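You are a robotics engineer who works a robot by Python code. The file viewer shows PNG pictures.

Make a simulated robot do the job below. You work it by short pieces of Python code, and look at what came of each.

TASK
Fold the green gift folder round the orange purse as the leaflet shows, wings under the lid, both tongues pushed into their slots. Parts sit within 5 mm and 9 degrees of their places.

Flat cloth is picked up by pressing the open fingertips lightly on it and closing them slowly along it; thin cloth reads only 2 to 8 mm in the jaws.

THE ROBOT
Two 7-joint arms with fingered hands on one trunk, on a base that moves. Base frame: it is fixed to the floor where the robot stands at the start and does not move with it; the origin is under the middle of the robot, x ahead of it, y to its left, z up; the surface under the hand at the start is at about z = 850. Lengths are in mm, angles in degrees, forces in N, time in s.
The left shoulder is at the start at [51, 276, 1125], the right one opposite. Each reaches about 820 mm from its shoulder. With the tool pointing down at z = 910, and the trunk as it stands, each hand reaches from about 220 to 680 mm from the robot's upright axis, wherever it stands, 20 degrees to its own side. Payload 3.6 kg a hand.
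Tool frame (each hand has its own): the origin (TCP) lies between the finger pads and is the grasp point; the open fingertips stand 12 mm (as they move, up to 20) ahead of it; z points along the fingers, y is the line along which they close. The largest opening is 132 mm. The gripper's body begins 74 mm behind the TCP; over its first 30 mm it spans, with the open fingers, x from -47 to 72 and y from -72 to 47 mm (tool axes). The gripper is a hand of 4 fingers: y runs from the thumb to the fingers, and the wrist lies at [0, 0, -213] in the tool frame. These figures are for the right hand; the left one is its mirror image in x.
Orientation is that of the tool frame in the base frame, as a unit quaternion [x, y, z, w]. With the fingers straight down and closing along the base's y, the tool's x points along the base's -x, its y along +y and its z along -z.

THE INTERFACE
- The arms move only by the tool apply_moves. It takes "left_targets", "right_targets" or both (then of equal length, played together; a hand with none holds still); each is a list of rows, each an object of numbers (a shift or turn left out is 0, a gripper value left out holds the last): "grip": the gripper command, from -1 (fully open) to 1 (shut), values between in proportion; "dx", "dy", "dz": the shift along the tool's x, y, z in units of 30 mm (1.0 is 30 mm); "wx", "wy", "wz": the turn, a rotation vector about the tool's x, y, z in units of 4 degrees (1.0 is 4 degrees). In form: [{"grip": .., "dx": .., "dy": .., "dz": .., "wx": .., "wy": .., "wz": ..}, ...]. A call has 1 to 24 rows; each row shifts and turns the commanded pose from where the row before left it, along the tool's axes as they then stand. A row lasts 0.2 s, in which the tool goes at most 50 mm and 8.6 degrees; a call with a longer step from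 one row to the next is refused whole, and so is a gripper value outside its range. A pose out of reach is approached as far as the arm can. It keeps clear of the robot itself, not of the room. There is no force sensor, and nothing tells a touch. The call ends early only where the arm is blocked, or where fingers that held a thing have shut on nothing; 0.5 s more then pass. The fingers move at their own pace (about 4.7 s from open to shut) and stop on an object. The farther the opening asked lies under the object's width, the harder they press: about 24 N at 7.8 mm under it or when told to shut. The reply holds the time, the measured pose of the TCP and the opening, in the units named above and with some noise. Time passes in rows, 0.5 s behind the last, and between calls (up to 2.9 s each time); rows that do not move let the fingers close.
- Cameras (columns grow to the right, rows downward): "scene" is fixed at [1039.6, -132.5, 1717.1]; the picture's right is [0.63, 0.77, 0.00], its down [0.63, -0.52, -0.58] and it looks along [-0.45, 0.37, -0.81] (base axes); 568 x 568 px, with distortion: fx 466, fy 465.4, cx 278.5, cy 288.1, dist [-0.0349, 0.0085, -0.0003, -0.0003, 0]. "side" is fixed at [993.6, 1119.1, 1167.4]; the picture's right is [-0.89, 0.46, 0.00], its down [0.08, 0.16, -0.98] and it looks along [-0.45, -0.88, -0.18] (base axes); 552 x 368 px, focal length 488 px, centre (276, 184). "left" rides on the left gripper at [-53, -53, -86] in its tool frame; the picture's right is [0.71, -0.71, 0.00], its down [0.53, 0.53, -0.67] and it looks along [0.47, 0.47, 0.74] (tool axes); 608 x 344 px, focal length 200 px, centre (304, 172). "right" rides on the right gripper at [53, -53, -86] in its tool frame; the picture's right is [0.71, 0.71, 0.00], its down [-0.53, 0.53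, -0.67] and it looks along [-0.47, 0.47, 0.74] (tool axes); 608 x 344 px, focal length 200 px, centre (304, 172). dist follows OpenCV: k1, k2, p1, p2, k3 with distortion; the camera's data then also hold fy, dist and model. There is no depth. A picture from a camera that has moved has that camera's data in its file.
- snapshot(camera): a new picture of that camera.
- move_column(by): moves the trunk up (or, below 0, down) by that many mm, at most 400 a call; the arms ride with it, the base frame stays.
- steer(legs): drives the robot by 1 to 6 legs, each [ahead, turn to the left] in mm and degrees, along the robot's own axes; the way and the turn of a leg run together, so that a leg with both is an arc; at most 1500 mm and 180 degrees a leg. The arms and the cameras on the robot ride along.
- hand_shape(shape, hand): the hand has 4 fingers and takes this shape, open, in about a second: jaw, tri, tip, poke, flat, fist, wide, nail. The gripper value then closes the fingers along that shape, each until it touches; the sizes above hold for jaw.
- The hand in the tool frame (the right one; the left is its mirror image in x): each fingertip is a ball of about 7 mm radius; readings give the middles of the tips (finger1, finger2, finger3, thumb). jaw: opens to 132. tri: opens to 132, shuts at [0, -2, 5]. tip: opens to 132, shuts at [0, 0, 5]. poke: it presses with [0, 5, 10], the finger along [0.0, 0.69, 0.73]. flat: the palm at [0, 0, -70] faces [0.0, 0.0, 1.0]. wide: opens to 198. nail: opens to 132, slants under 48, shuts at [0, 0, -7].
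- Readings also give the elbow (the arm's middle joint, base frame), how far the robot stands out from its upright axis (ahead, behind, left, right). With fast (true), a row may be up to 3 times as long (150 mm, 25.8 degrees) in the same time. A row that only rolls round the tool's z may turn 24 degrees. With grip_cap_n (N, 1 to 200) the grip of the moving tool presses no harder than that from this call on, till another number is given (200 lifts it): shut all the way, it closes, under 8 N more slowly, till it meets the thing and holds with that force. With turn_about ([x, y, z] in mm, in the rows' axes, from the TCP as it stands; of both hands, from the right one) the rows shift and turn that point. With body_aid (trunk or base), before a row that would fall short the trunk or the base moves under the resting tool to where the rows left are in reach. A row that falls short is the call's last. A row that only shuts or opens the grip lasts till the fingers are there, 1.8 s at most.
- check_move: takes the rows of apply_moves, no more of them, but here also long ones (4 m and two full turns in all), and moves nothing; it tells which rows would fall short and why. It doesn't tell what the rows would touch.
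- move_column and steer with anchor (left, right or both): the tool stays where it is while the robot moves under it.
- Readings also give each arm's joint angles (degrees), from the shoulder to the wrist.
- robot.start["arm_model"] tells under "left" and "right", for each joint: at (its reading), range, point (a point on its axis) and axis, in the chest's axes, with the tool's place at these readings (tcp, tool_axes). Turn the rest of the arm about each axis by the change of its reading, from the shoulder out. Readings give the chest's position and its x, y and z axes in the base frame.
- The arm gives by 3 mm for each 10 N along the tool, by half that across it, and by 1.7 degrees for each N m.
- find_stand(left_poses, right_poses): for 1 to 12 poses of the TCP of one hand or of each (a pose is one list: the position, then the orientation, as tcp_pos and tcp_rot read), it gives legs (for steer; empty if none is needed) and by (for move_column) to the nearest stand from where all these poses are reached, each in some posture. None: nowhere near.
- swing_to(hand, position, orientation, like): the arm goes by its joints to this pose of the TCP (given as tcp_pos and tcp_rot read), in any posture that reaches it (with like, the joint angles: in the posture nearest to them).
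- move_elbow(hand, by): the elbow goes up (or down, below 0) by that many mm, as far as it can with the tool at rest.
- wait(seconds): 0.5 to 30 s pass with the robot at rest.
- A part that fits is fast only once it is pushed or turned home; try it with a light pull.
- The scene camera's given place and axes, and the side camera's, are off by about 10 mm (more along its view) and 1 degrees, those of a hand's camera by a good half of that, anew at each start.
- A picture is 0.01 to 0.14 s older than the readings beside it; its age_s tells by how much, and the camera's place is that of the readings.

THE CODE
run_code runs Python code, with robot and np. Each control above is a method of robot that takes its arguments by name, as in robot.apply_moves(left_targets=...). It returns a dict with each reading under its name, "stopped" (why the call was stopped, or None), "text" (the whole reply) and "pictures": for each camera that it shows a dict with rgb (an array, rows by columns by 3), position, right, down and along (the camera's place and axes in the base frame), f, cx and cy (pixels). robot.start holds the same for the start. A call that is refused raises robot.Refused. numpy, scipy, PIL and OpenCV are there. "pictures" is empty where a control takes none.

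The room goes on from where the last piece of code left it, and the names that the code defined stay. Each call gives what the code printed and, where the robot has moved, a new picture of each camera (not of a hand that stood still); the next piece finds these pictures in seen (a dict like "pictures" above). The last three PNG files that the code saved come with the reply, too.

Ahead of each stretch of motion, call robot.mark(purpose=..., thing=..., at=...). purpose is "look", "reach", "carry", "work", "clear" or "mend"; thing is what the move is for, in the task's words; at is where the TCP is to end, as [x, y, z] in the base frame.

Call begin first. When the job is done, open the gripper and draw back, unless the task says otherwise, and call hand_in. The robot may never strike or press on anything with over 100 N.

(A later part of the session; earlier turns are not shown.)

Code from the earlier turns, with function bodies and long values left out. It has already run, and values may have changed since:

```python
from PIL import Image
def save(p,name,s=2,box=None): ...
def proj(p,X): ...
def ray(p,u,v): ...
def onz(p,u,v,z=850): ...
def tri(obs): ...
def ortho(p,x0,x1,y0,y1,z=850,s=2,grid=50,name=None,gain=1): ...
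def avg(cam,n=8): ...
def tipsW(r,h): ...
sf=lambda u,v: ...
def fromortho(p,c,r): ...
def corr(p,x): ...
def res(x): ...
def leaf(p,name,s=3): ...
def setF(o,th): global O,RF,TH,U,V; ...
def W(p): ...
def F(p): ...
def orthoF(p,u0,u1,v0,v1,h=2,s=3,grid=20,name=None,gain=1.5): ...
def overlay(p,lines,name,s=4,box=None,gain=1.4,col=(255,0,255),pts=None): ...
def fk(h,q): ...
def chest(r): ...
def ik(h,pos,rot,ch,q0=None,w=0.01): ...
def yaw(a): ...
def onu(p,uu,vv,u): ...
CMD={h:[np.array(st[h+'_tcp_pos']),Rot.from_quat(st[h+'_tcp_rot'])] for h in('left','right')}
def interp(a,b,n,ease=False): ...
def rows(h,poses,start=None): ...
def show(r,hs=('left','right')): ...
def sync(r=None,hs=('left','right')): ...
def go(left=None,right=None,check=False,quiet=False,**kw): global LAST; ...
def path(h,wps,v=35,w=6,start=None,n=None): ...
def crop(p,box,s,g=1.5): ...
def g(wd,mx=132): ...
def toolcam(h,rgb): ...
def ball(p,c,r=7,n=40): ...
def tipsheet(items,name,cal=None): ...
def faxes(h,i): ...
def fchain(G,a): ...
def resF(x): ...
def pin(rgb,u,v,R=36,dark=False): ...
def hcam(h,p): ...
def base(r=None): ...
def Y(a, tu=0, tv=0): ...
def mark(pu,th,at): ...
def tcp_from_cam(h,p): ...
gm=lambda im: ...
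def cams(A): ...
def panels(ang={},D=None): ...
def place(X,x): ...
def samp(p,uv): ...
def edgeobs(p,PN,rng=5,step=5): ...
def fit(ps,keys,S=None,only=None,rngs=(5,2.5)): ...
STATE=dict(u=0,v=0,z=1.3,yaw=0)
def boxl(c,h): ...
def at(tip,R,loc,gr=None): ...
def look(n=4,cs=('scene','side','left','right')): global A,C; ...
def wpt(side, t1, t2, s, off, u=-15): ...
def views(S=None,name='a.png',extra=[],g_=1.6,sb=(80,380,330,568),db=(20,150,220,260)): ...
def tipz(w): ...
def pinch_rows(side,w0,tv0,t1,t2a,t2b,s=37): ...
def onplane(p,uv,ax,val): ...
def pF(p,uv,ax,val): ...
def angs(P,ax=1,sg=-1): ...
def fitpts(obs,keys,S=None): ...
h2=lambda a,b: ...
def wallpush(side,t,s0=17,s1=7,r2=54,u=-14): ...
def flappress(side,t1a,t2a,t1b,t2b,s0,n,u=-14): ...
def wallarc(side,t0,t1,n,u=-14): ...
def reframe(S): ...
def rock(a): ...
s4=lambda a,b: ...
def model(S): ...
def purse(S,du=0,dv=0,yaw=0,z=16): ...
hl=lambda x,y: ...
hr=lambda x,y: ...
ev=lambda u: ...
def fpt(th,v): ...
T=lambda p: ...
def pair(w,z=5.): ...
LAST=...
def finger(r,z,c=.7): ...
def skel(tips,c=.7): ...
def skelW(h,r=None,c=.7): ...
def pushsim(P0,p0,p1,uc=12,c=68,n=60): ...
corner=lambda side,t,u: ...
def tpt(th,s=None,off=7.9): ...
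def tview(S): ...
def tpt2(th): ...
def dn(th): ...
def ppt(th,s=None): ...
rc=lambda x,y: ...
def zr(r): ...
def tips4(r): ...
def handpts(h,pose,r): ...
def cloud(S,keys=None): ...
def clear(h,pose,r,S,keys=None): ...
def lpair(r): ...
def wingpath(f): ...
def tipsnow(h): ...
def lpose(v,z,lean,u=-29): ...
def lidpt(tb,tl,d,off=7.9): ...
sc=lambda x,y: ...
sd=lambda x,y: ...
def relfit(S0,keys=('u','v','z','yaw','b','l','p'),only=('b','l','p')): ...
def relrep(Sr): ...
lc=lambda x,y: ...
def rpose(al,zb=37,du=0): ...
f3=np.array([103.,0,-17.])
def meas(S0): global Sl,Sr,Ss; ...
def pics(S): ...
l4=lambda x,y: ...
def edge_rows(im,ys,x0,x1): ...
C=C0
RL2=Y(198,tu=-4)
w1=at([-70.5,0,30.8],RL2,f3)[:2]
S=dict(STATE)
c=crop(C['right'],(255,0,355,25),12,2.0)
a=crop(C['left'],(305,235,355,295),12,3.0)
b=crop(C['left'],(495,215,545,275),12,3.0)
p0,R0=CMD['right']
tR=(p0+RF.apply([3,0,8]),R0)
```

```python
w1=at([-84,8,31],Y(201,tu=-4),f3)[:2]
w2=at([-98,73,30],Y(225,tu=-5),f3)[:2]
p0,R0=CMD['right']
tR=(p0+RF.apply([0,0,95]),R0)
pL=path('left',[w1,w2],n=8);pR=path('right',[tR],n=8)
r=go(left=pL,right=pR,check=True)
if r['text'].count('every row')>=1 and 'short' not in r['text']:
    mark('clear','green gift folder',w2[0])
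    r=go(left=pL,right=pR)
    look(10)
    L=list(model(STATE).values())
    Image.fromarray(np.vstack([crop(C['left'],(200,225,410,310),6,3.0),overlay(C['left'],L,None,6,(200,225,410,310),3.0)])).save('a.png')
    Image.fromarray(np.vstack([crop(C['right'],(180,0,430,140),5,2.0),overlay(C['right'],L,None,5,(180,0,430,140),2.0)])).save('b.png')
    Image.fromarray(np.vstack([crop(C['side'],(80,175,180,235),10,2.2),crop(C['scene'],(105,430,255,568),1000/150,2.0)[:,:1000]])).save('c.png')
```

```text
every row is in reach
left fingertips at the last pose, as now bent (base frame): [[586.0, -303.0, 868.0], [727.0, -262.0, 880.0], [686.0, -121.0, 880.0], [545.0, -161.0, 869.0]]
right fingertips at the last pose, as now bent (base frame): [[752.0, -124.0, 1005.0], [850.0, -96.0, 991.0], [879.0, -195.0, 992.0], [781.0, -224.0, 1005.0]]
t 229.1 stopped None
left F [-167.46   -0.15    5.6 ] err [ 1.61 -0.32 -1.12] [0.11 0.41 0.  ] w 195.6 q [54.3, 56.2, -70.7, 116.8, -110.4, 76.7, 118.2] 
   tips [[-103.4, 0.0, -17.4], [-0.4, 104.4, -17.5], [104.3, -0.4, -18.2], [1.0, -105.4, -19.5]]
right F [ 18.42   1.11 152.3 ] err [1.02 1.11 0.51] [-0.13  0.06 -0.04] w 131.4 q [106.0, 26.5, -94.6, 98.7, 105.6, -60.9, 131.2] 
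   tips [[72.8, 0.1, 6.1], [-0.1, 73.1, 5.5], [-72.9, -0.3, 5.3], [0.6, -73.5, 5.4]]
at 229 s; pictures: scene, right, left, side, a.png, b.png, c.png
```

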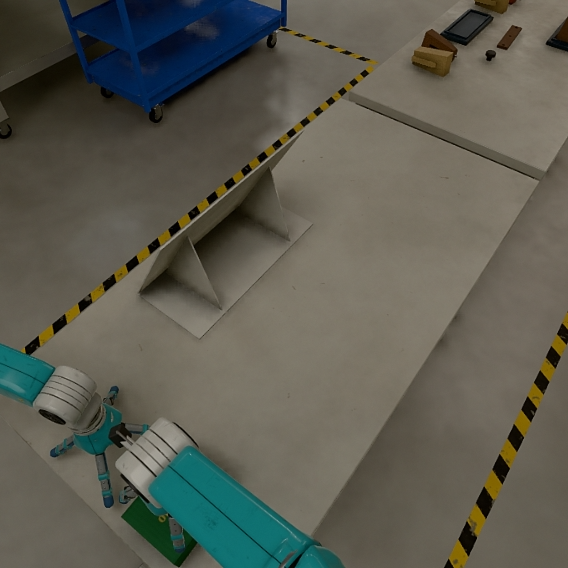

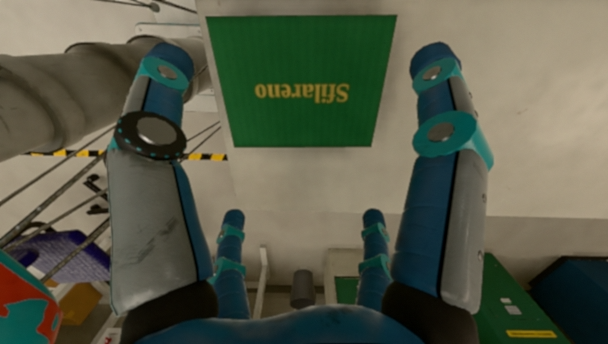

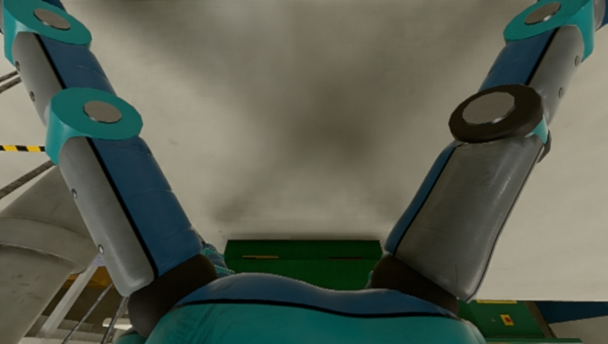

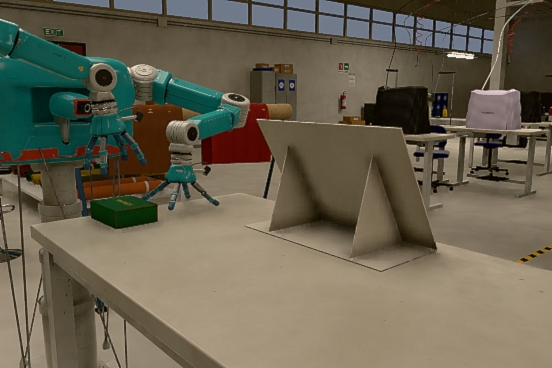

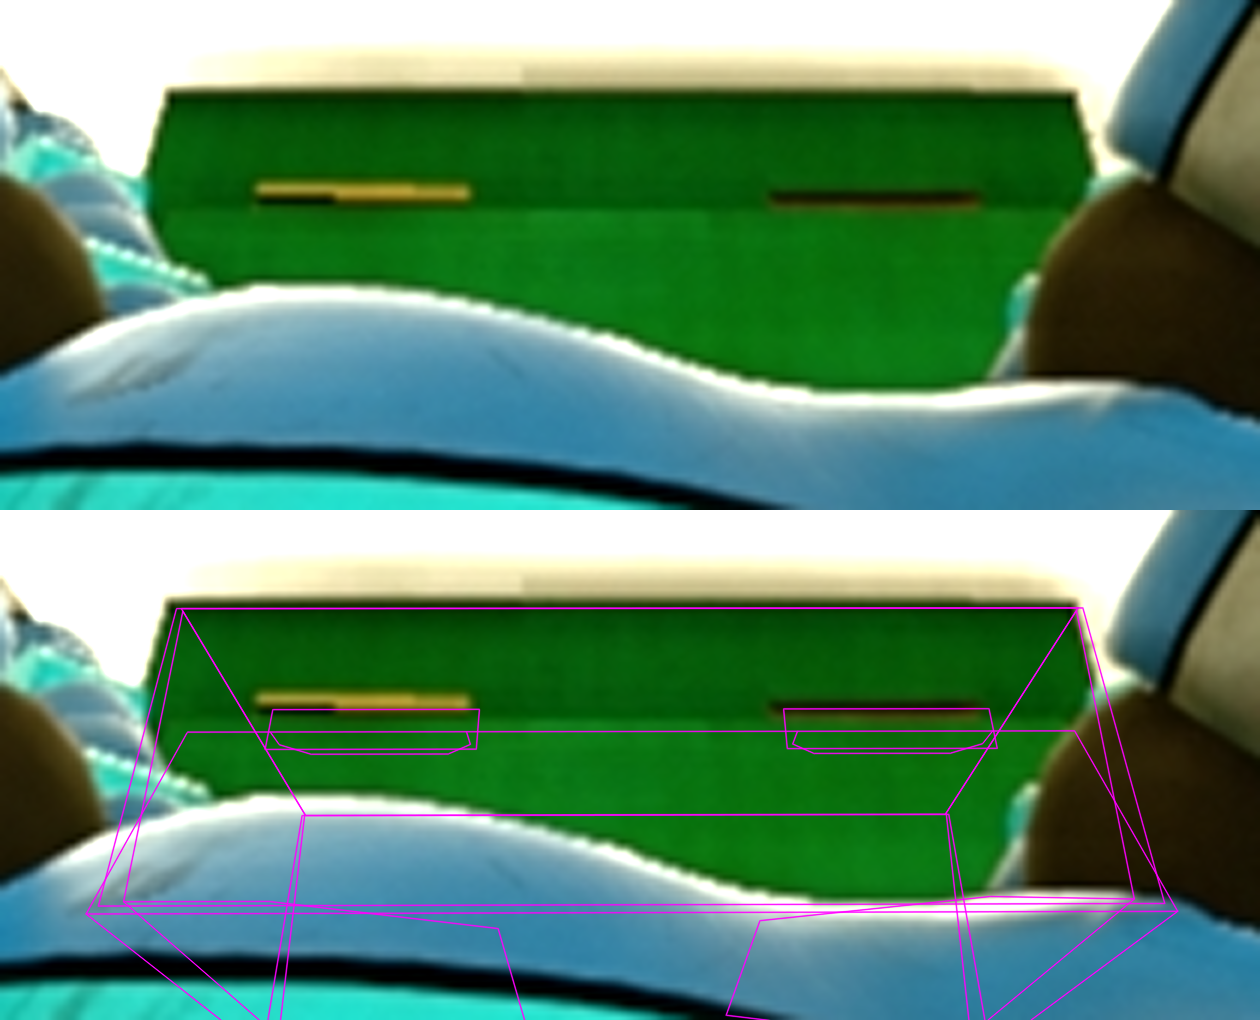

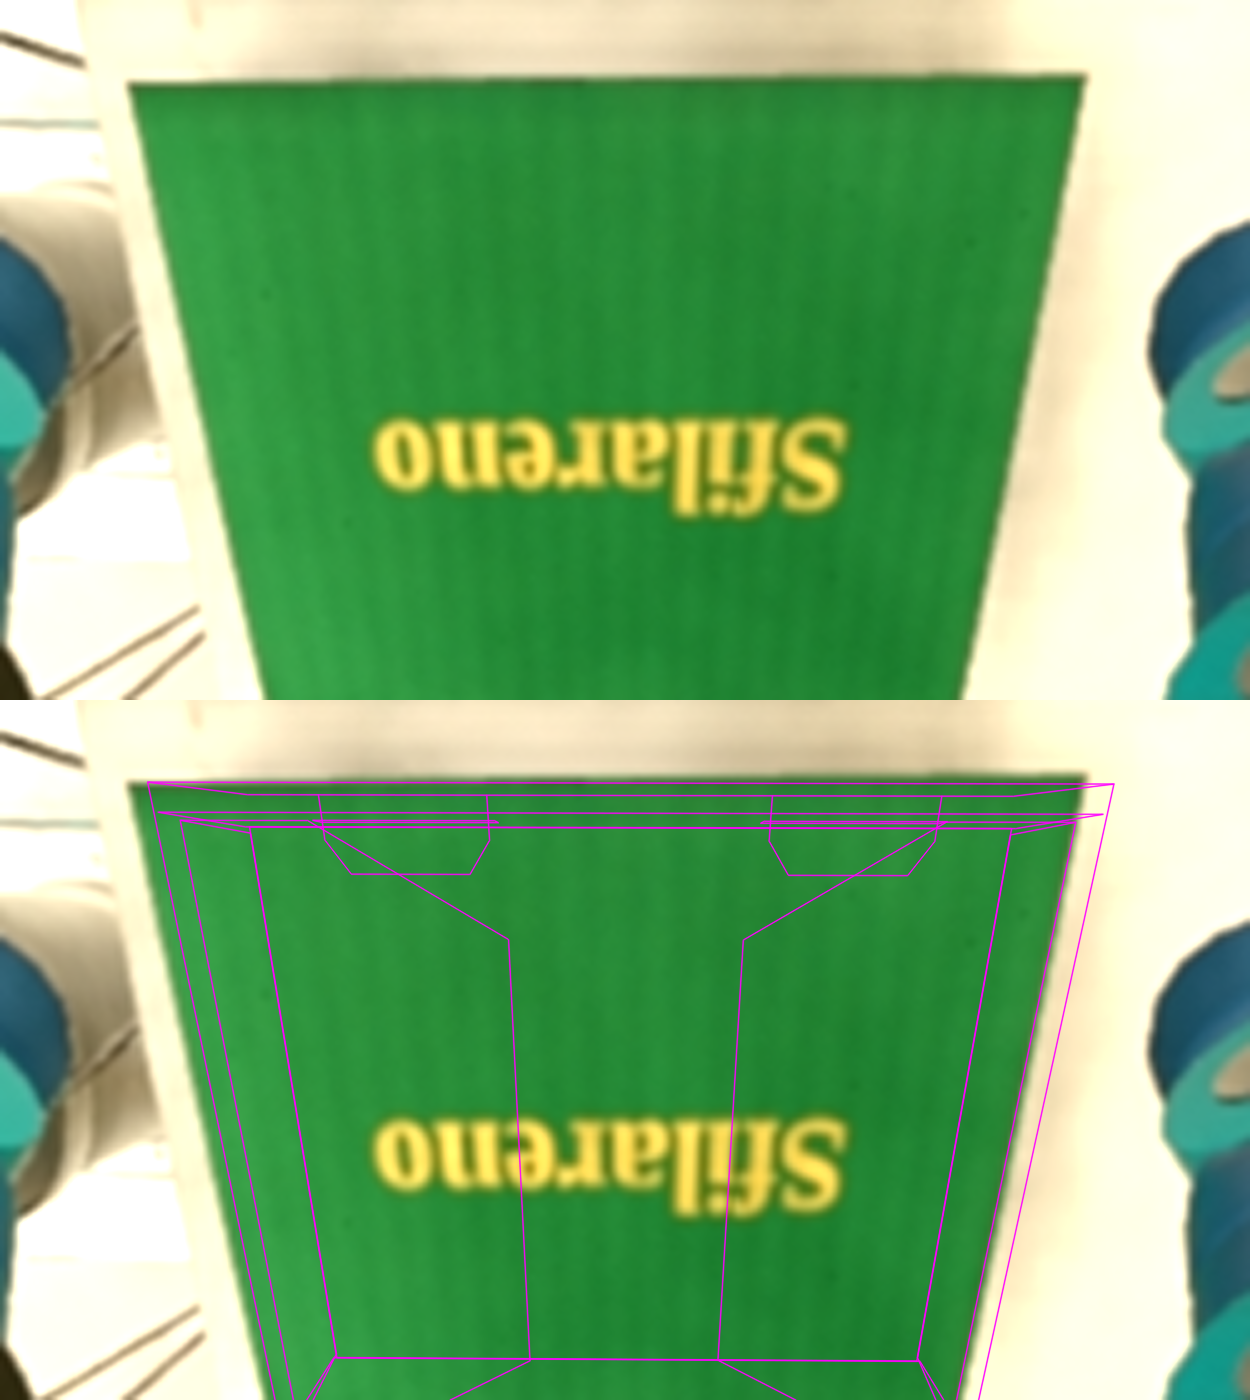

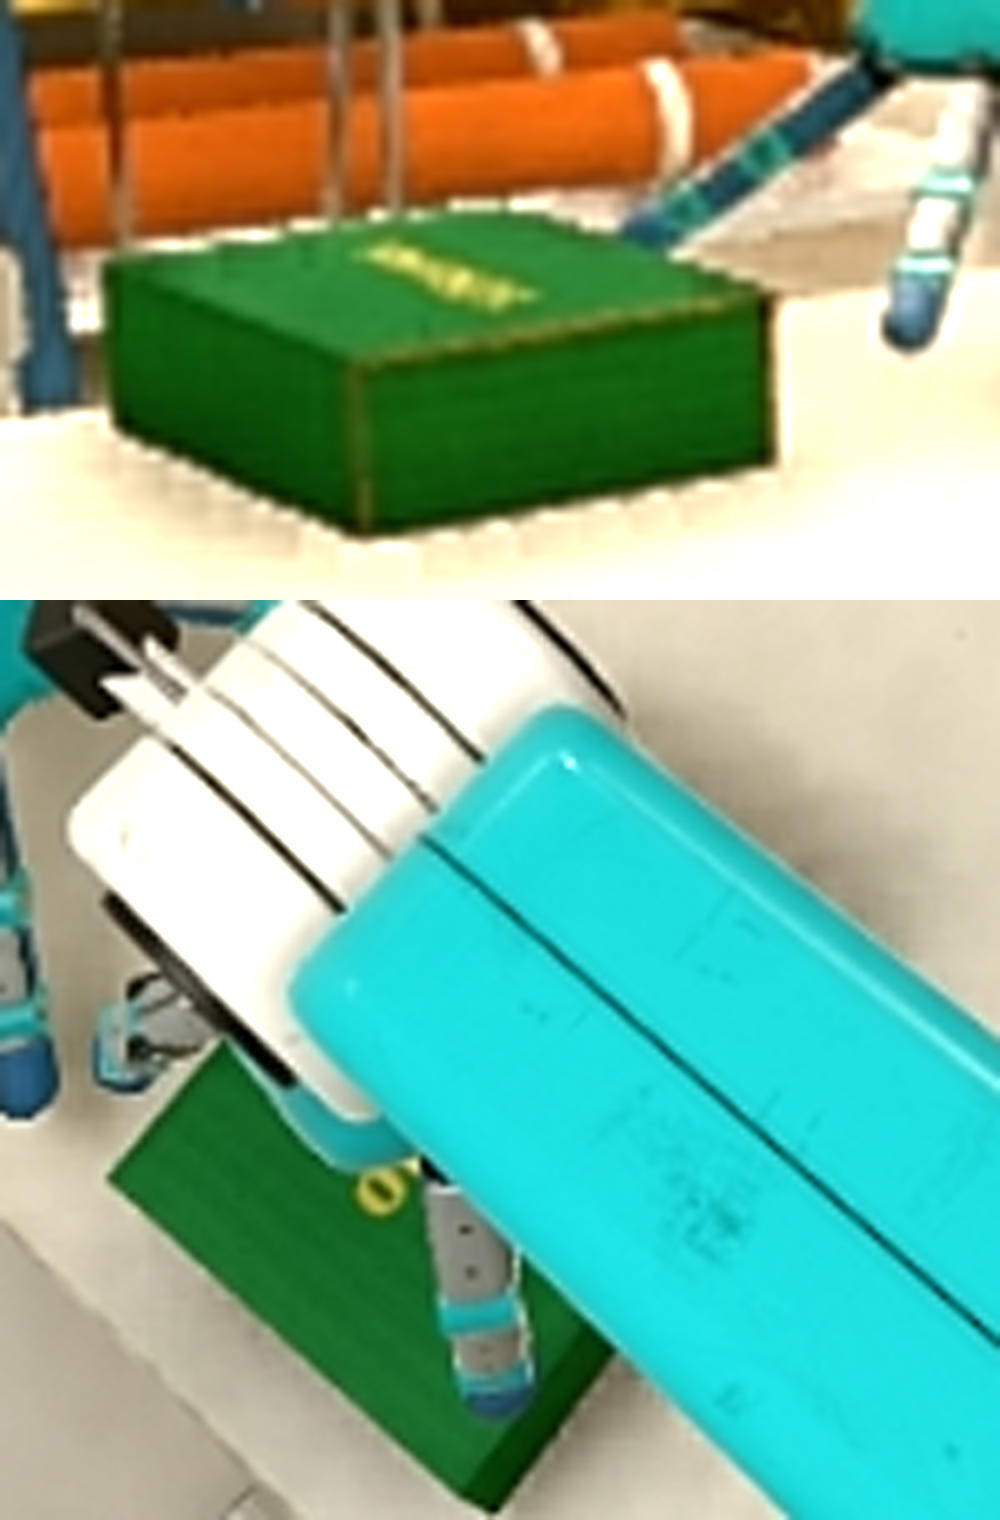

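```python
p0,R0=CMD['right'];tR=(p0+RF.apply([15,-110,20]),R0)
p1,R1=CMD['left'];tL=(p1+RF.apply([-35,-20,120]),R1)
pL=path('left',[tL],n=6);pR=path('right',[tR],n=6)
r=go(left=pL,right=pR,check=True)
if 'every row' in r['text'] and 'short' not in r['text']:
    mark('clear','green gift folder',tL[0])
    r=go(left=pL,right=pR)
    look(10)
    views(None,sb=(100,420,280,568),db=(80,175,180,235))
```

```text
every row is in reach
left fingertips at the last pose, as now bent (base frame): [[559.0, -332.0, 988.0], [700.0, -291.0, 1000.0], [659.0, -150.0, 1000.0], [517.0, -190.0, 989.0]]
right fingertips at the last pose, as now bent (base frame): [[797.0, -226.0, 1024.0], [895.0, -197.0, 1011.0], [924.0, -296.0, 1012.0], [826.0, -325.0, 1025.0]]
t 230.9 stopped None
left F [-202.53  -19.88  125.2 ] err [ 1.54 -0.05 -1.52] [0.14 0.3  0.1 ] w 195.6 q [61.5, 70.1, -60.3, 129.3, -93.3, 84.3, 118.5] 
   tips [[-103.4, 0.0, -17.4], [-0.4, 104.4, -17.5], [104.3, -0.4, -18.2], [1.0, -105.4, -19.5]]
right F [  32.77 -111.52  172.8 ] err [ 0.37 -1.52  1.01] [-0.08  0.16 -0.16] w 131.4 q [114.5, 29.9, -93.8, 122.4, 102.3, -55.6, 153.5] 
   tips [[72.8, 0.1, 6.1], [-0.1, 73.1, 5.5], [-72.9, -0.3, 5.3], [0.6, -73.5, 5.4]]
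at 231 s; pictures: scene, right, left, side, a.png, b.png
```

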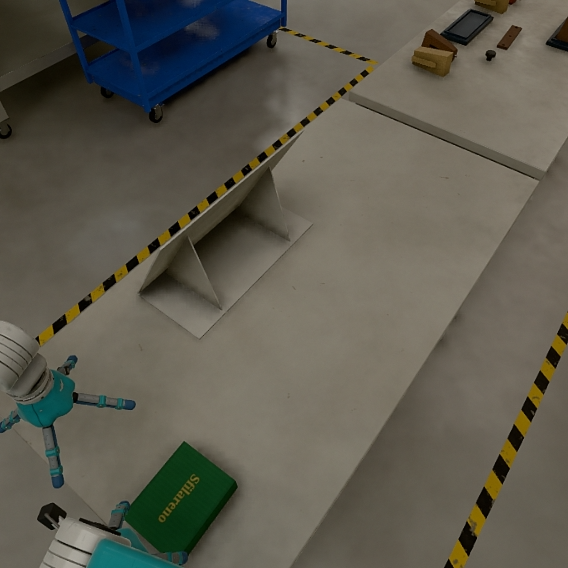

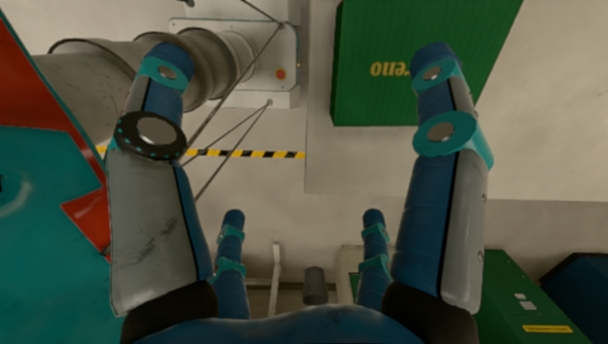

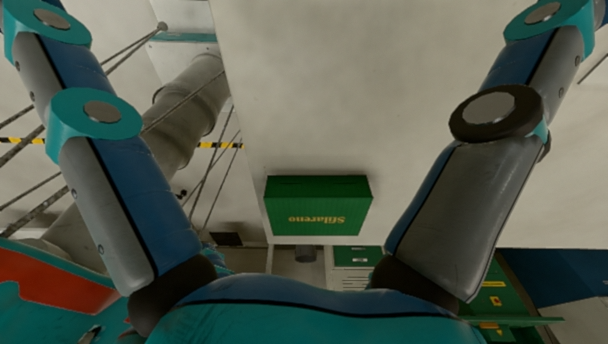

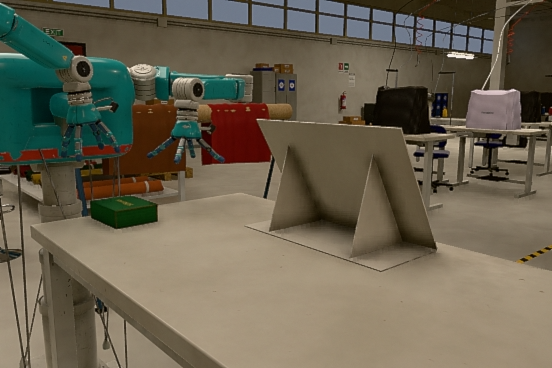

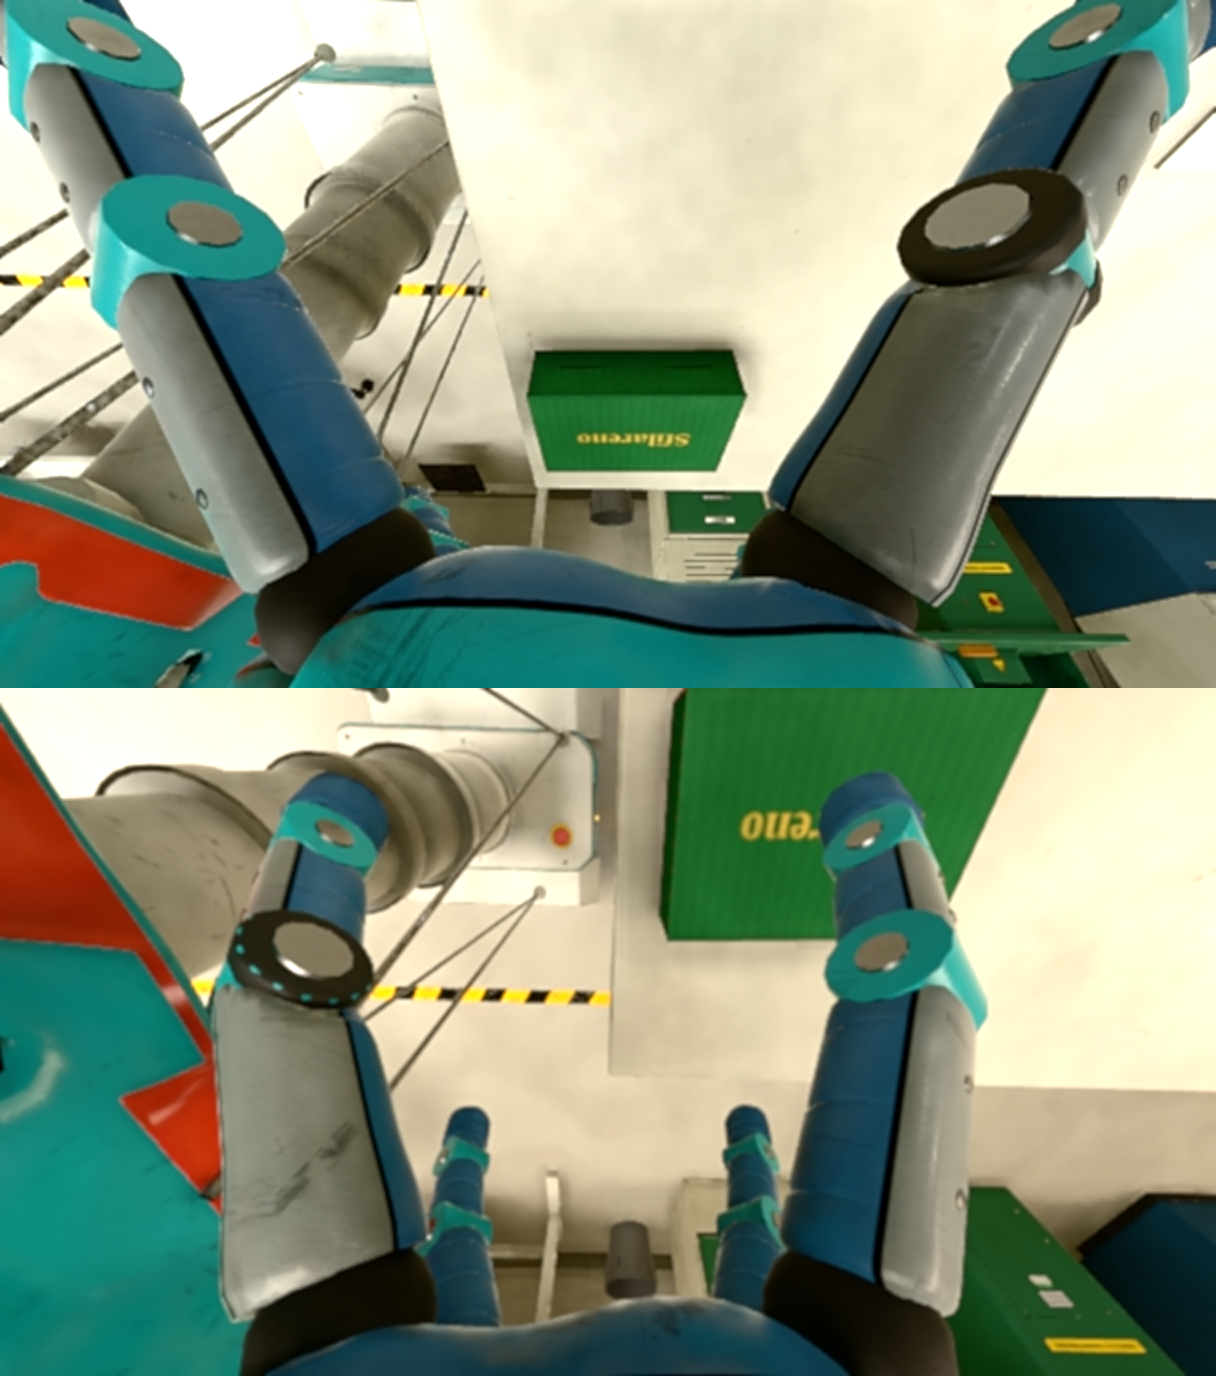

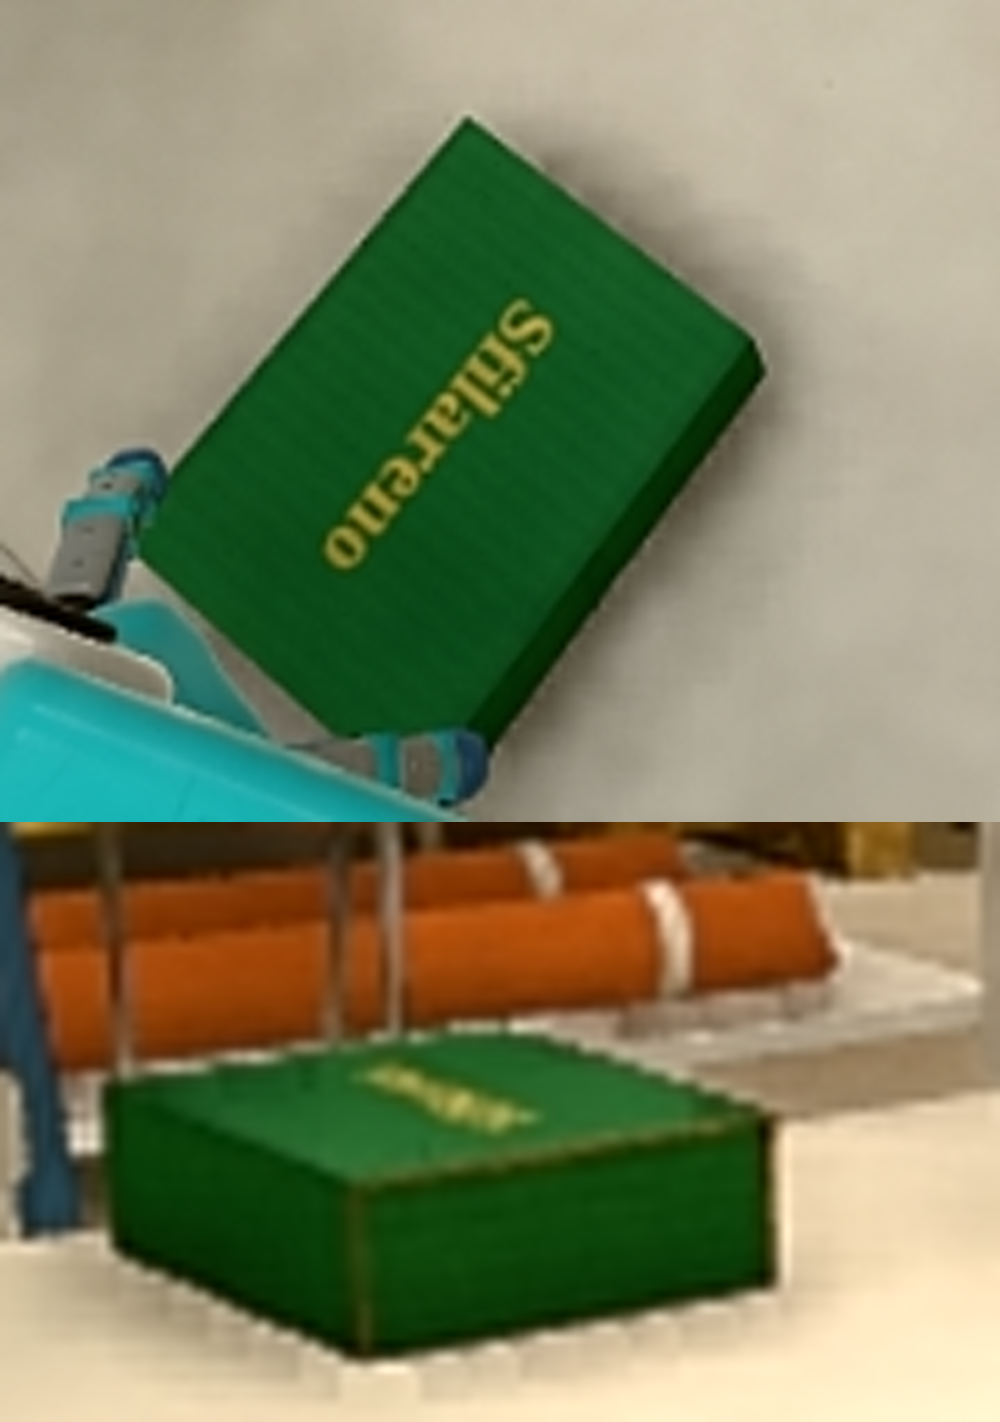

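```python
Image.fromarray(crop(C['left'],(255,168,380,243),10,3.0)).save('a.png')
Image.fromarray(crop(C['right'],(315,0,365,135),9,3.5)).save('b.png')
Image.fromarray(crop(C['side'],(85,190,165,235),15,2.6)).save('c.png')
```

```text
at 231 s; pictures: a.png, b.png, c.png
```

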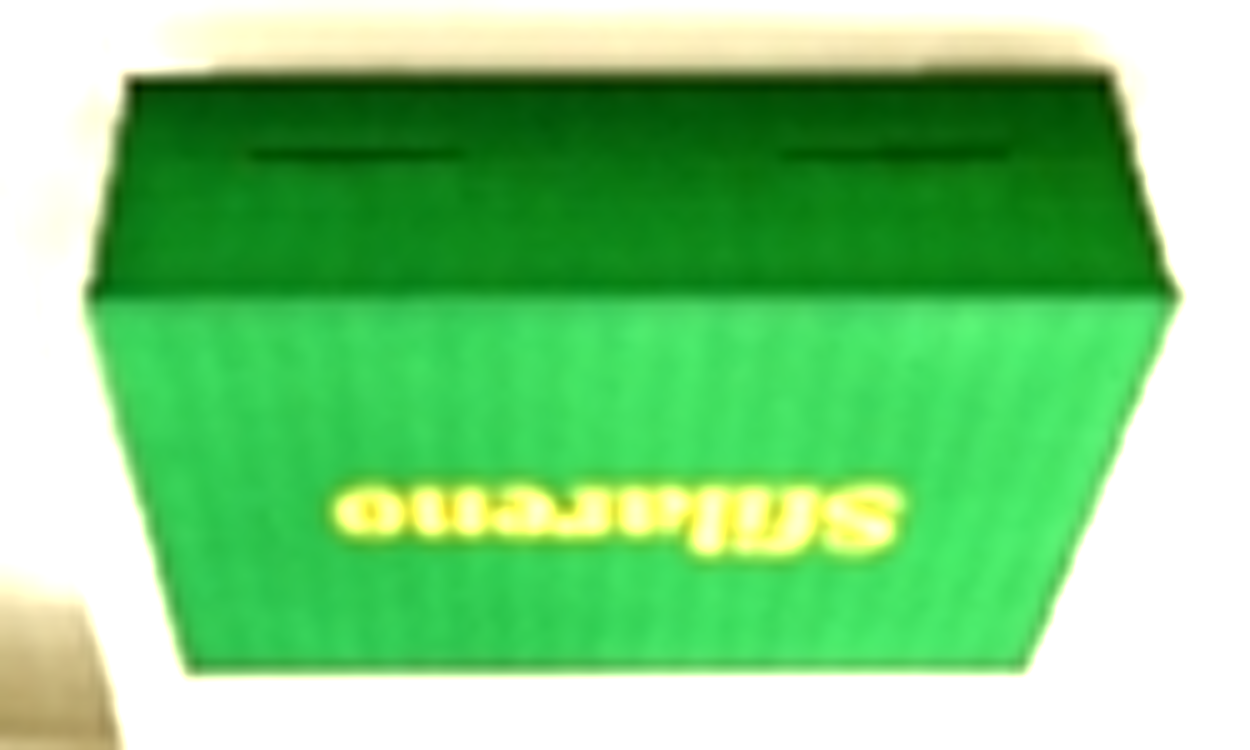

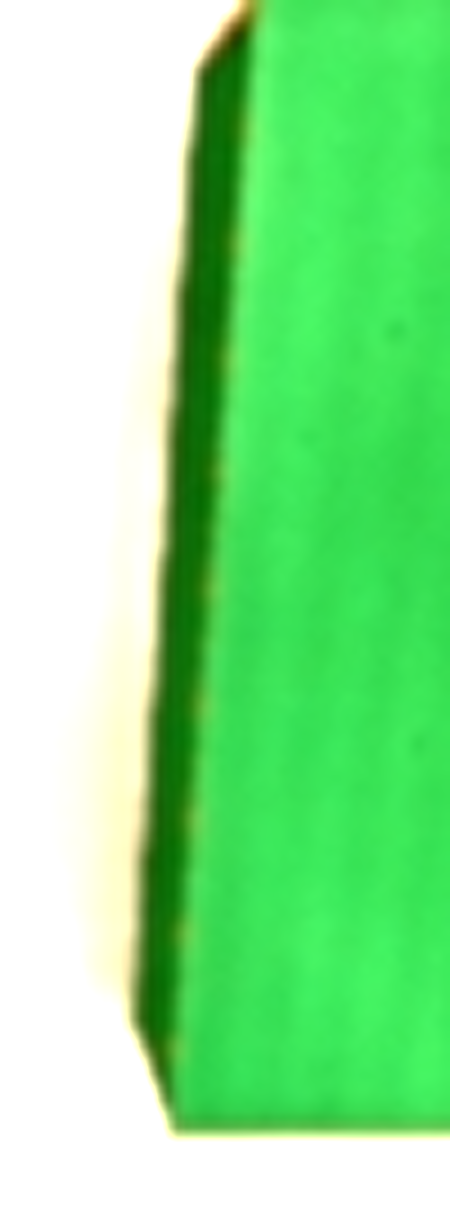

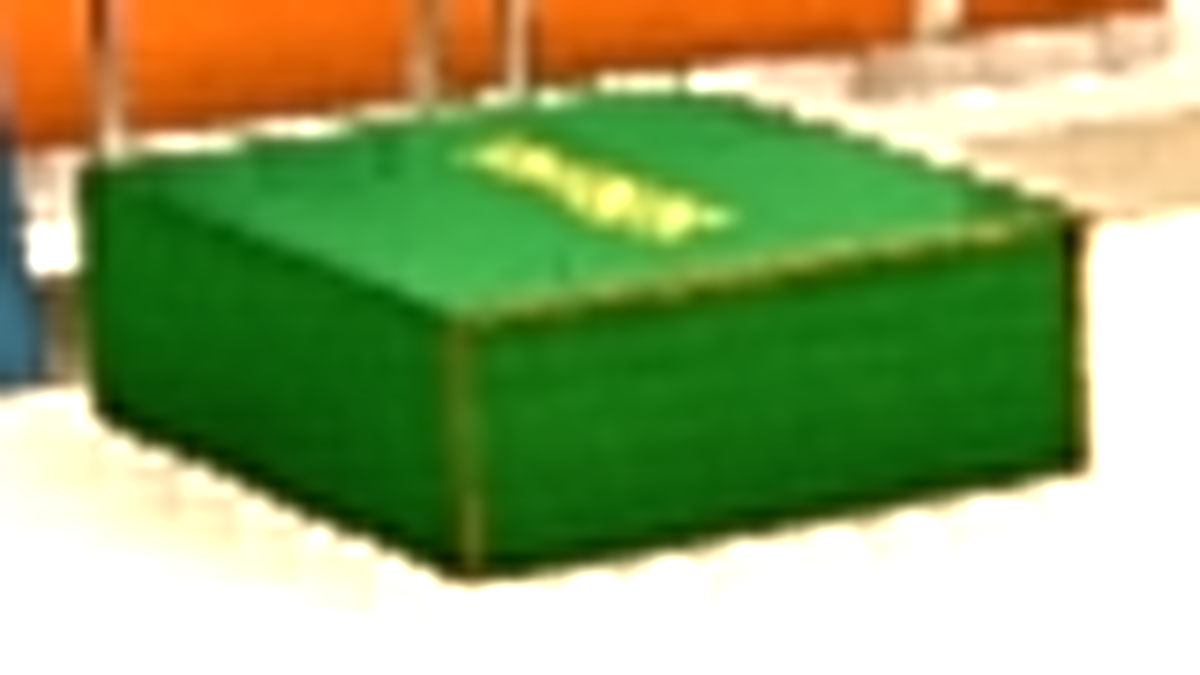

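```python
pl_=lambda x,y:np.array([255+x/10,168+y/10]);ps_=lambda x,y:np.array([85+x/15,190+y/15])
obsL=[('left','fr',0,pl_(125,75)),('left','fr',3,pl_(1113,70)),('left','l',1,pl_(82,297)),('left','l',2,pl_(1185,294)),('left','l',0,pl_(187,675)),('left','l',3,pl_(1027,672))]
obsS=[('side','b',3,ps_(472,583)),('side','b',2,ps_(455,318)),('side','b',0,ps_(95,415)),('side','b',1,ps_(80,168)),('side','l',2,ps_(1088,213)),('side','l',1,ps_(675,88)),('side','fr',3,ps_(1088,468))]
S1=fitpts(obsL,['u','v','yaw','b','l']);S2=fitpts(obsS,['u','v','z','yaw','b','l'])
```

```text
{'u': 2.4, 'v': 1.1, 'yaw': -0.2, 'b': 90.7, 'l': 89.4} res [ 0.1  0.  -0.3 -0.2  0.1  0.2  0.5 -0.3 -0.7  0.5  0.2  0.2]
{'u': -2.8, 'v': -11.3, 'z': -0.4, 'yaw': 0.5, 'b': 89.2, 'l': 91.4} res [ 0.2  0.1  0.  -0.2  0.1  0.2 -0.3  0.  -0.   0.1  0.3 -0.2 -0.3 -0.1]
at 231 s; pictures: none, as the robot has not moved
```

Request:
hand_in()

```text
Handed in.
```

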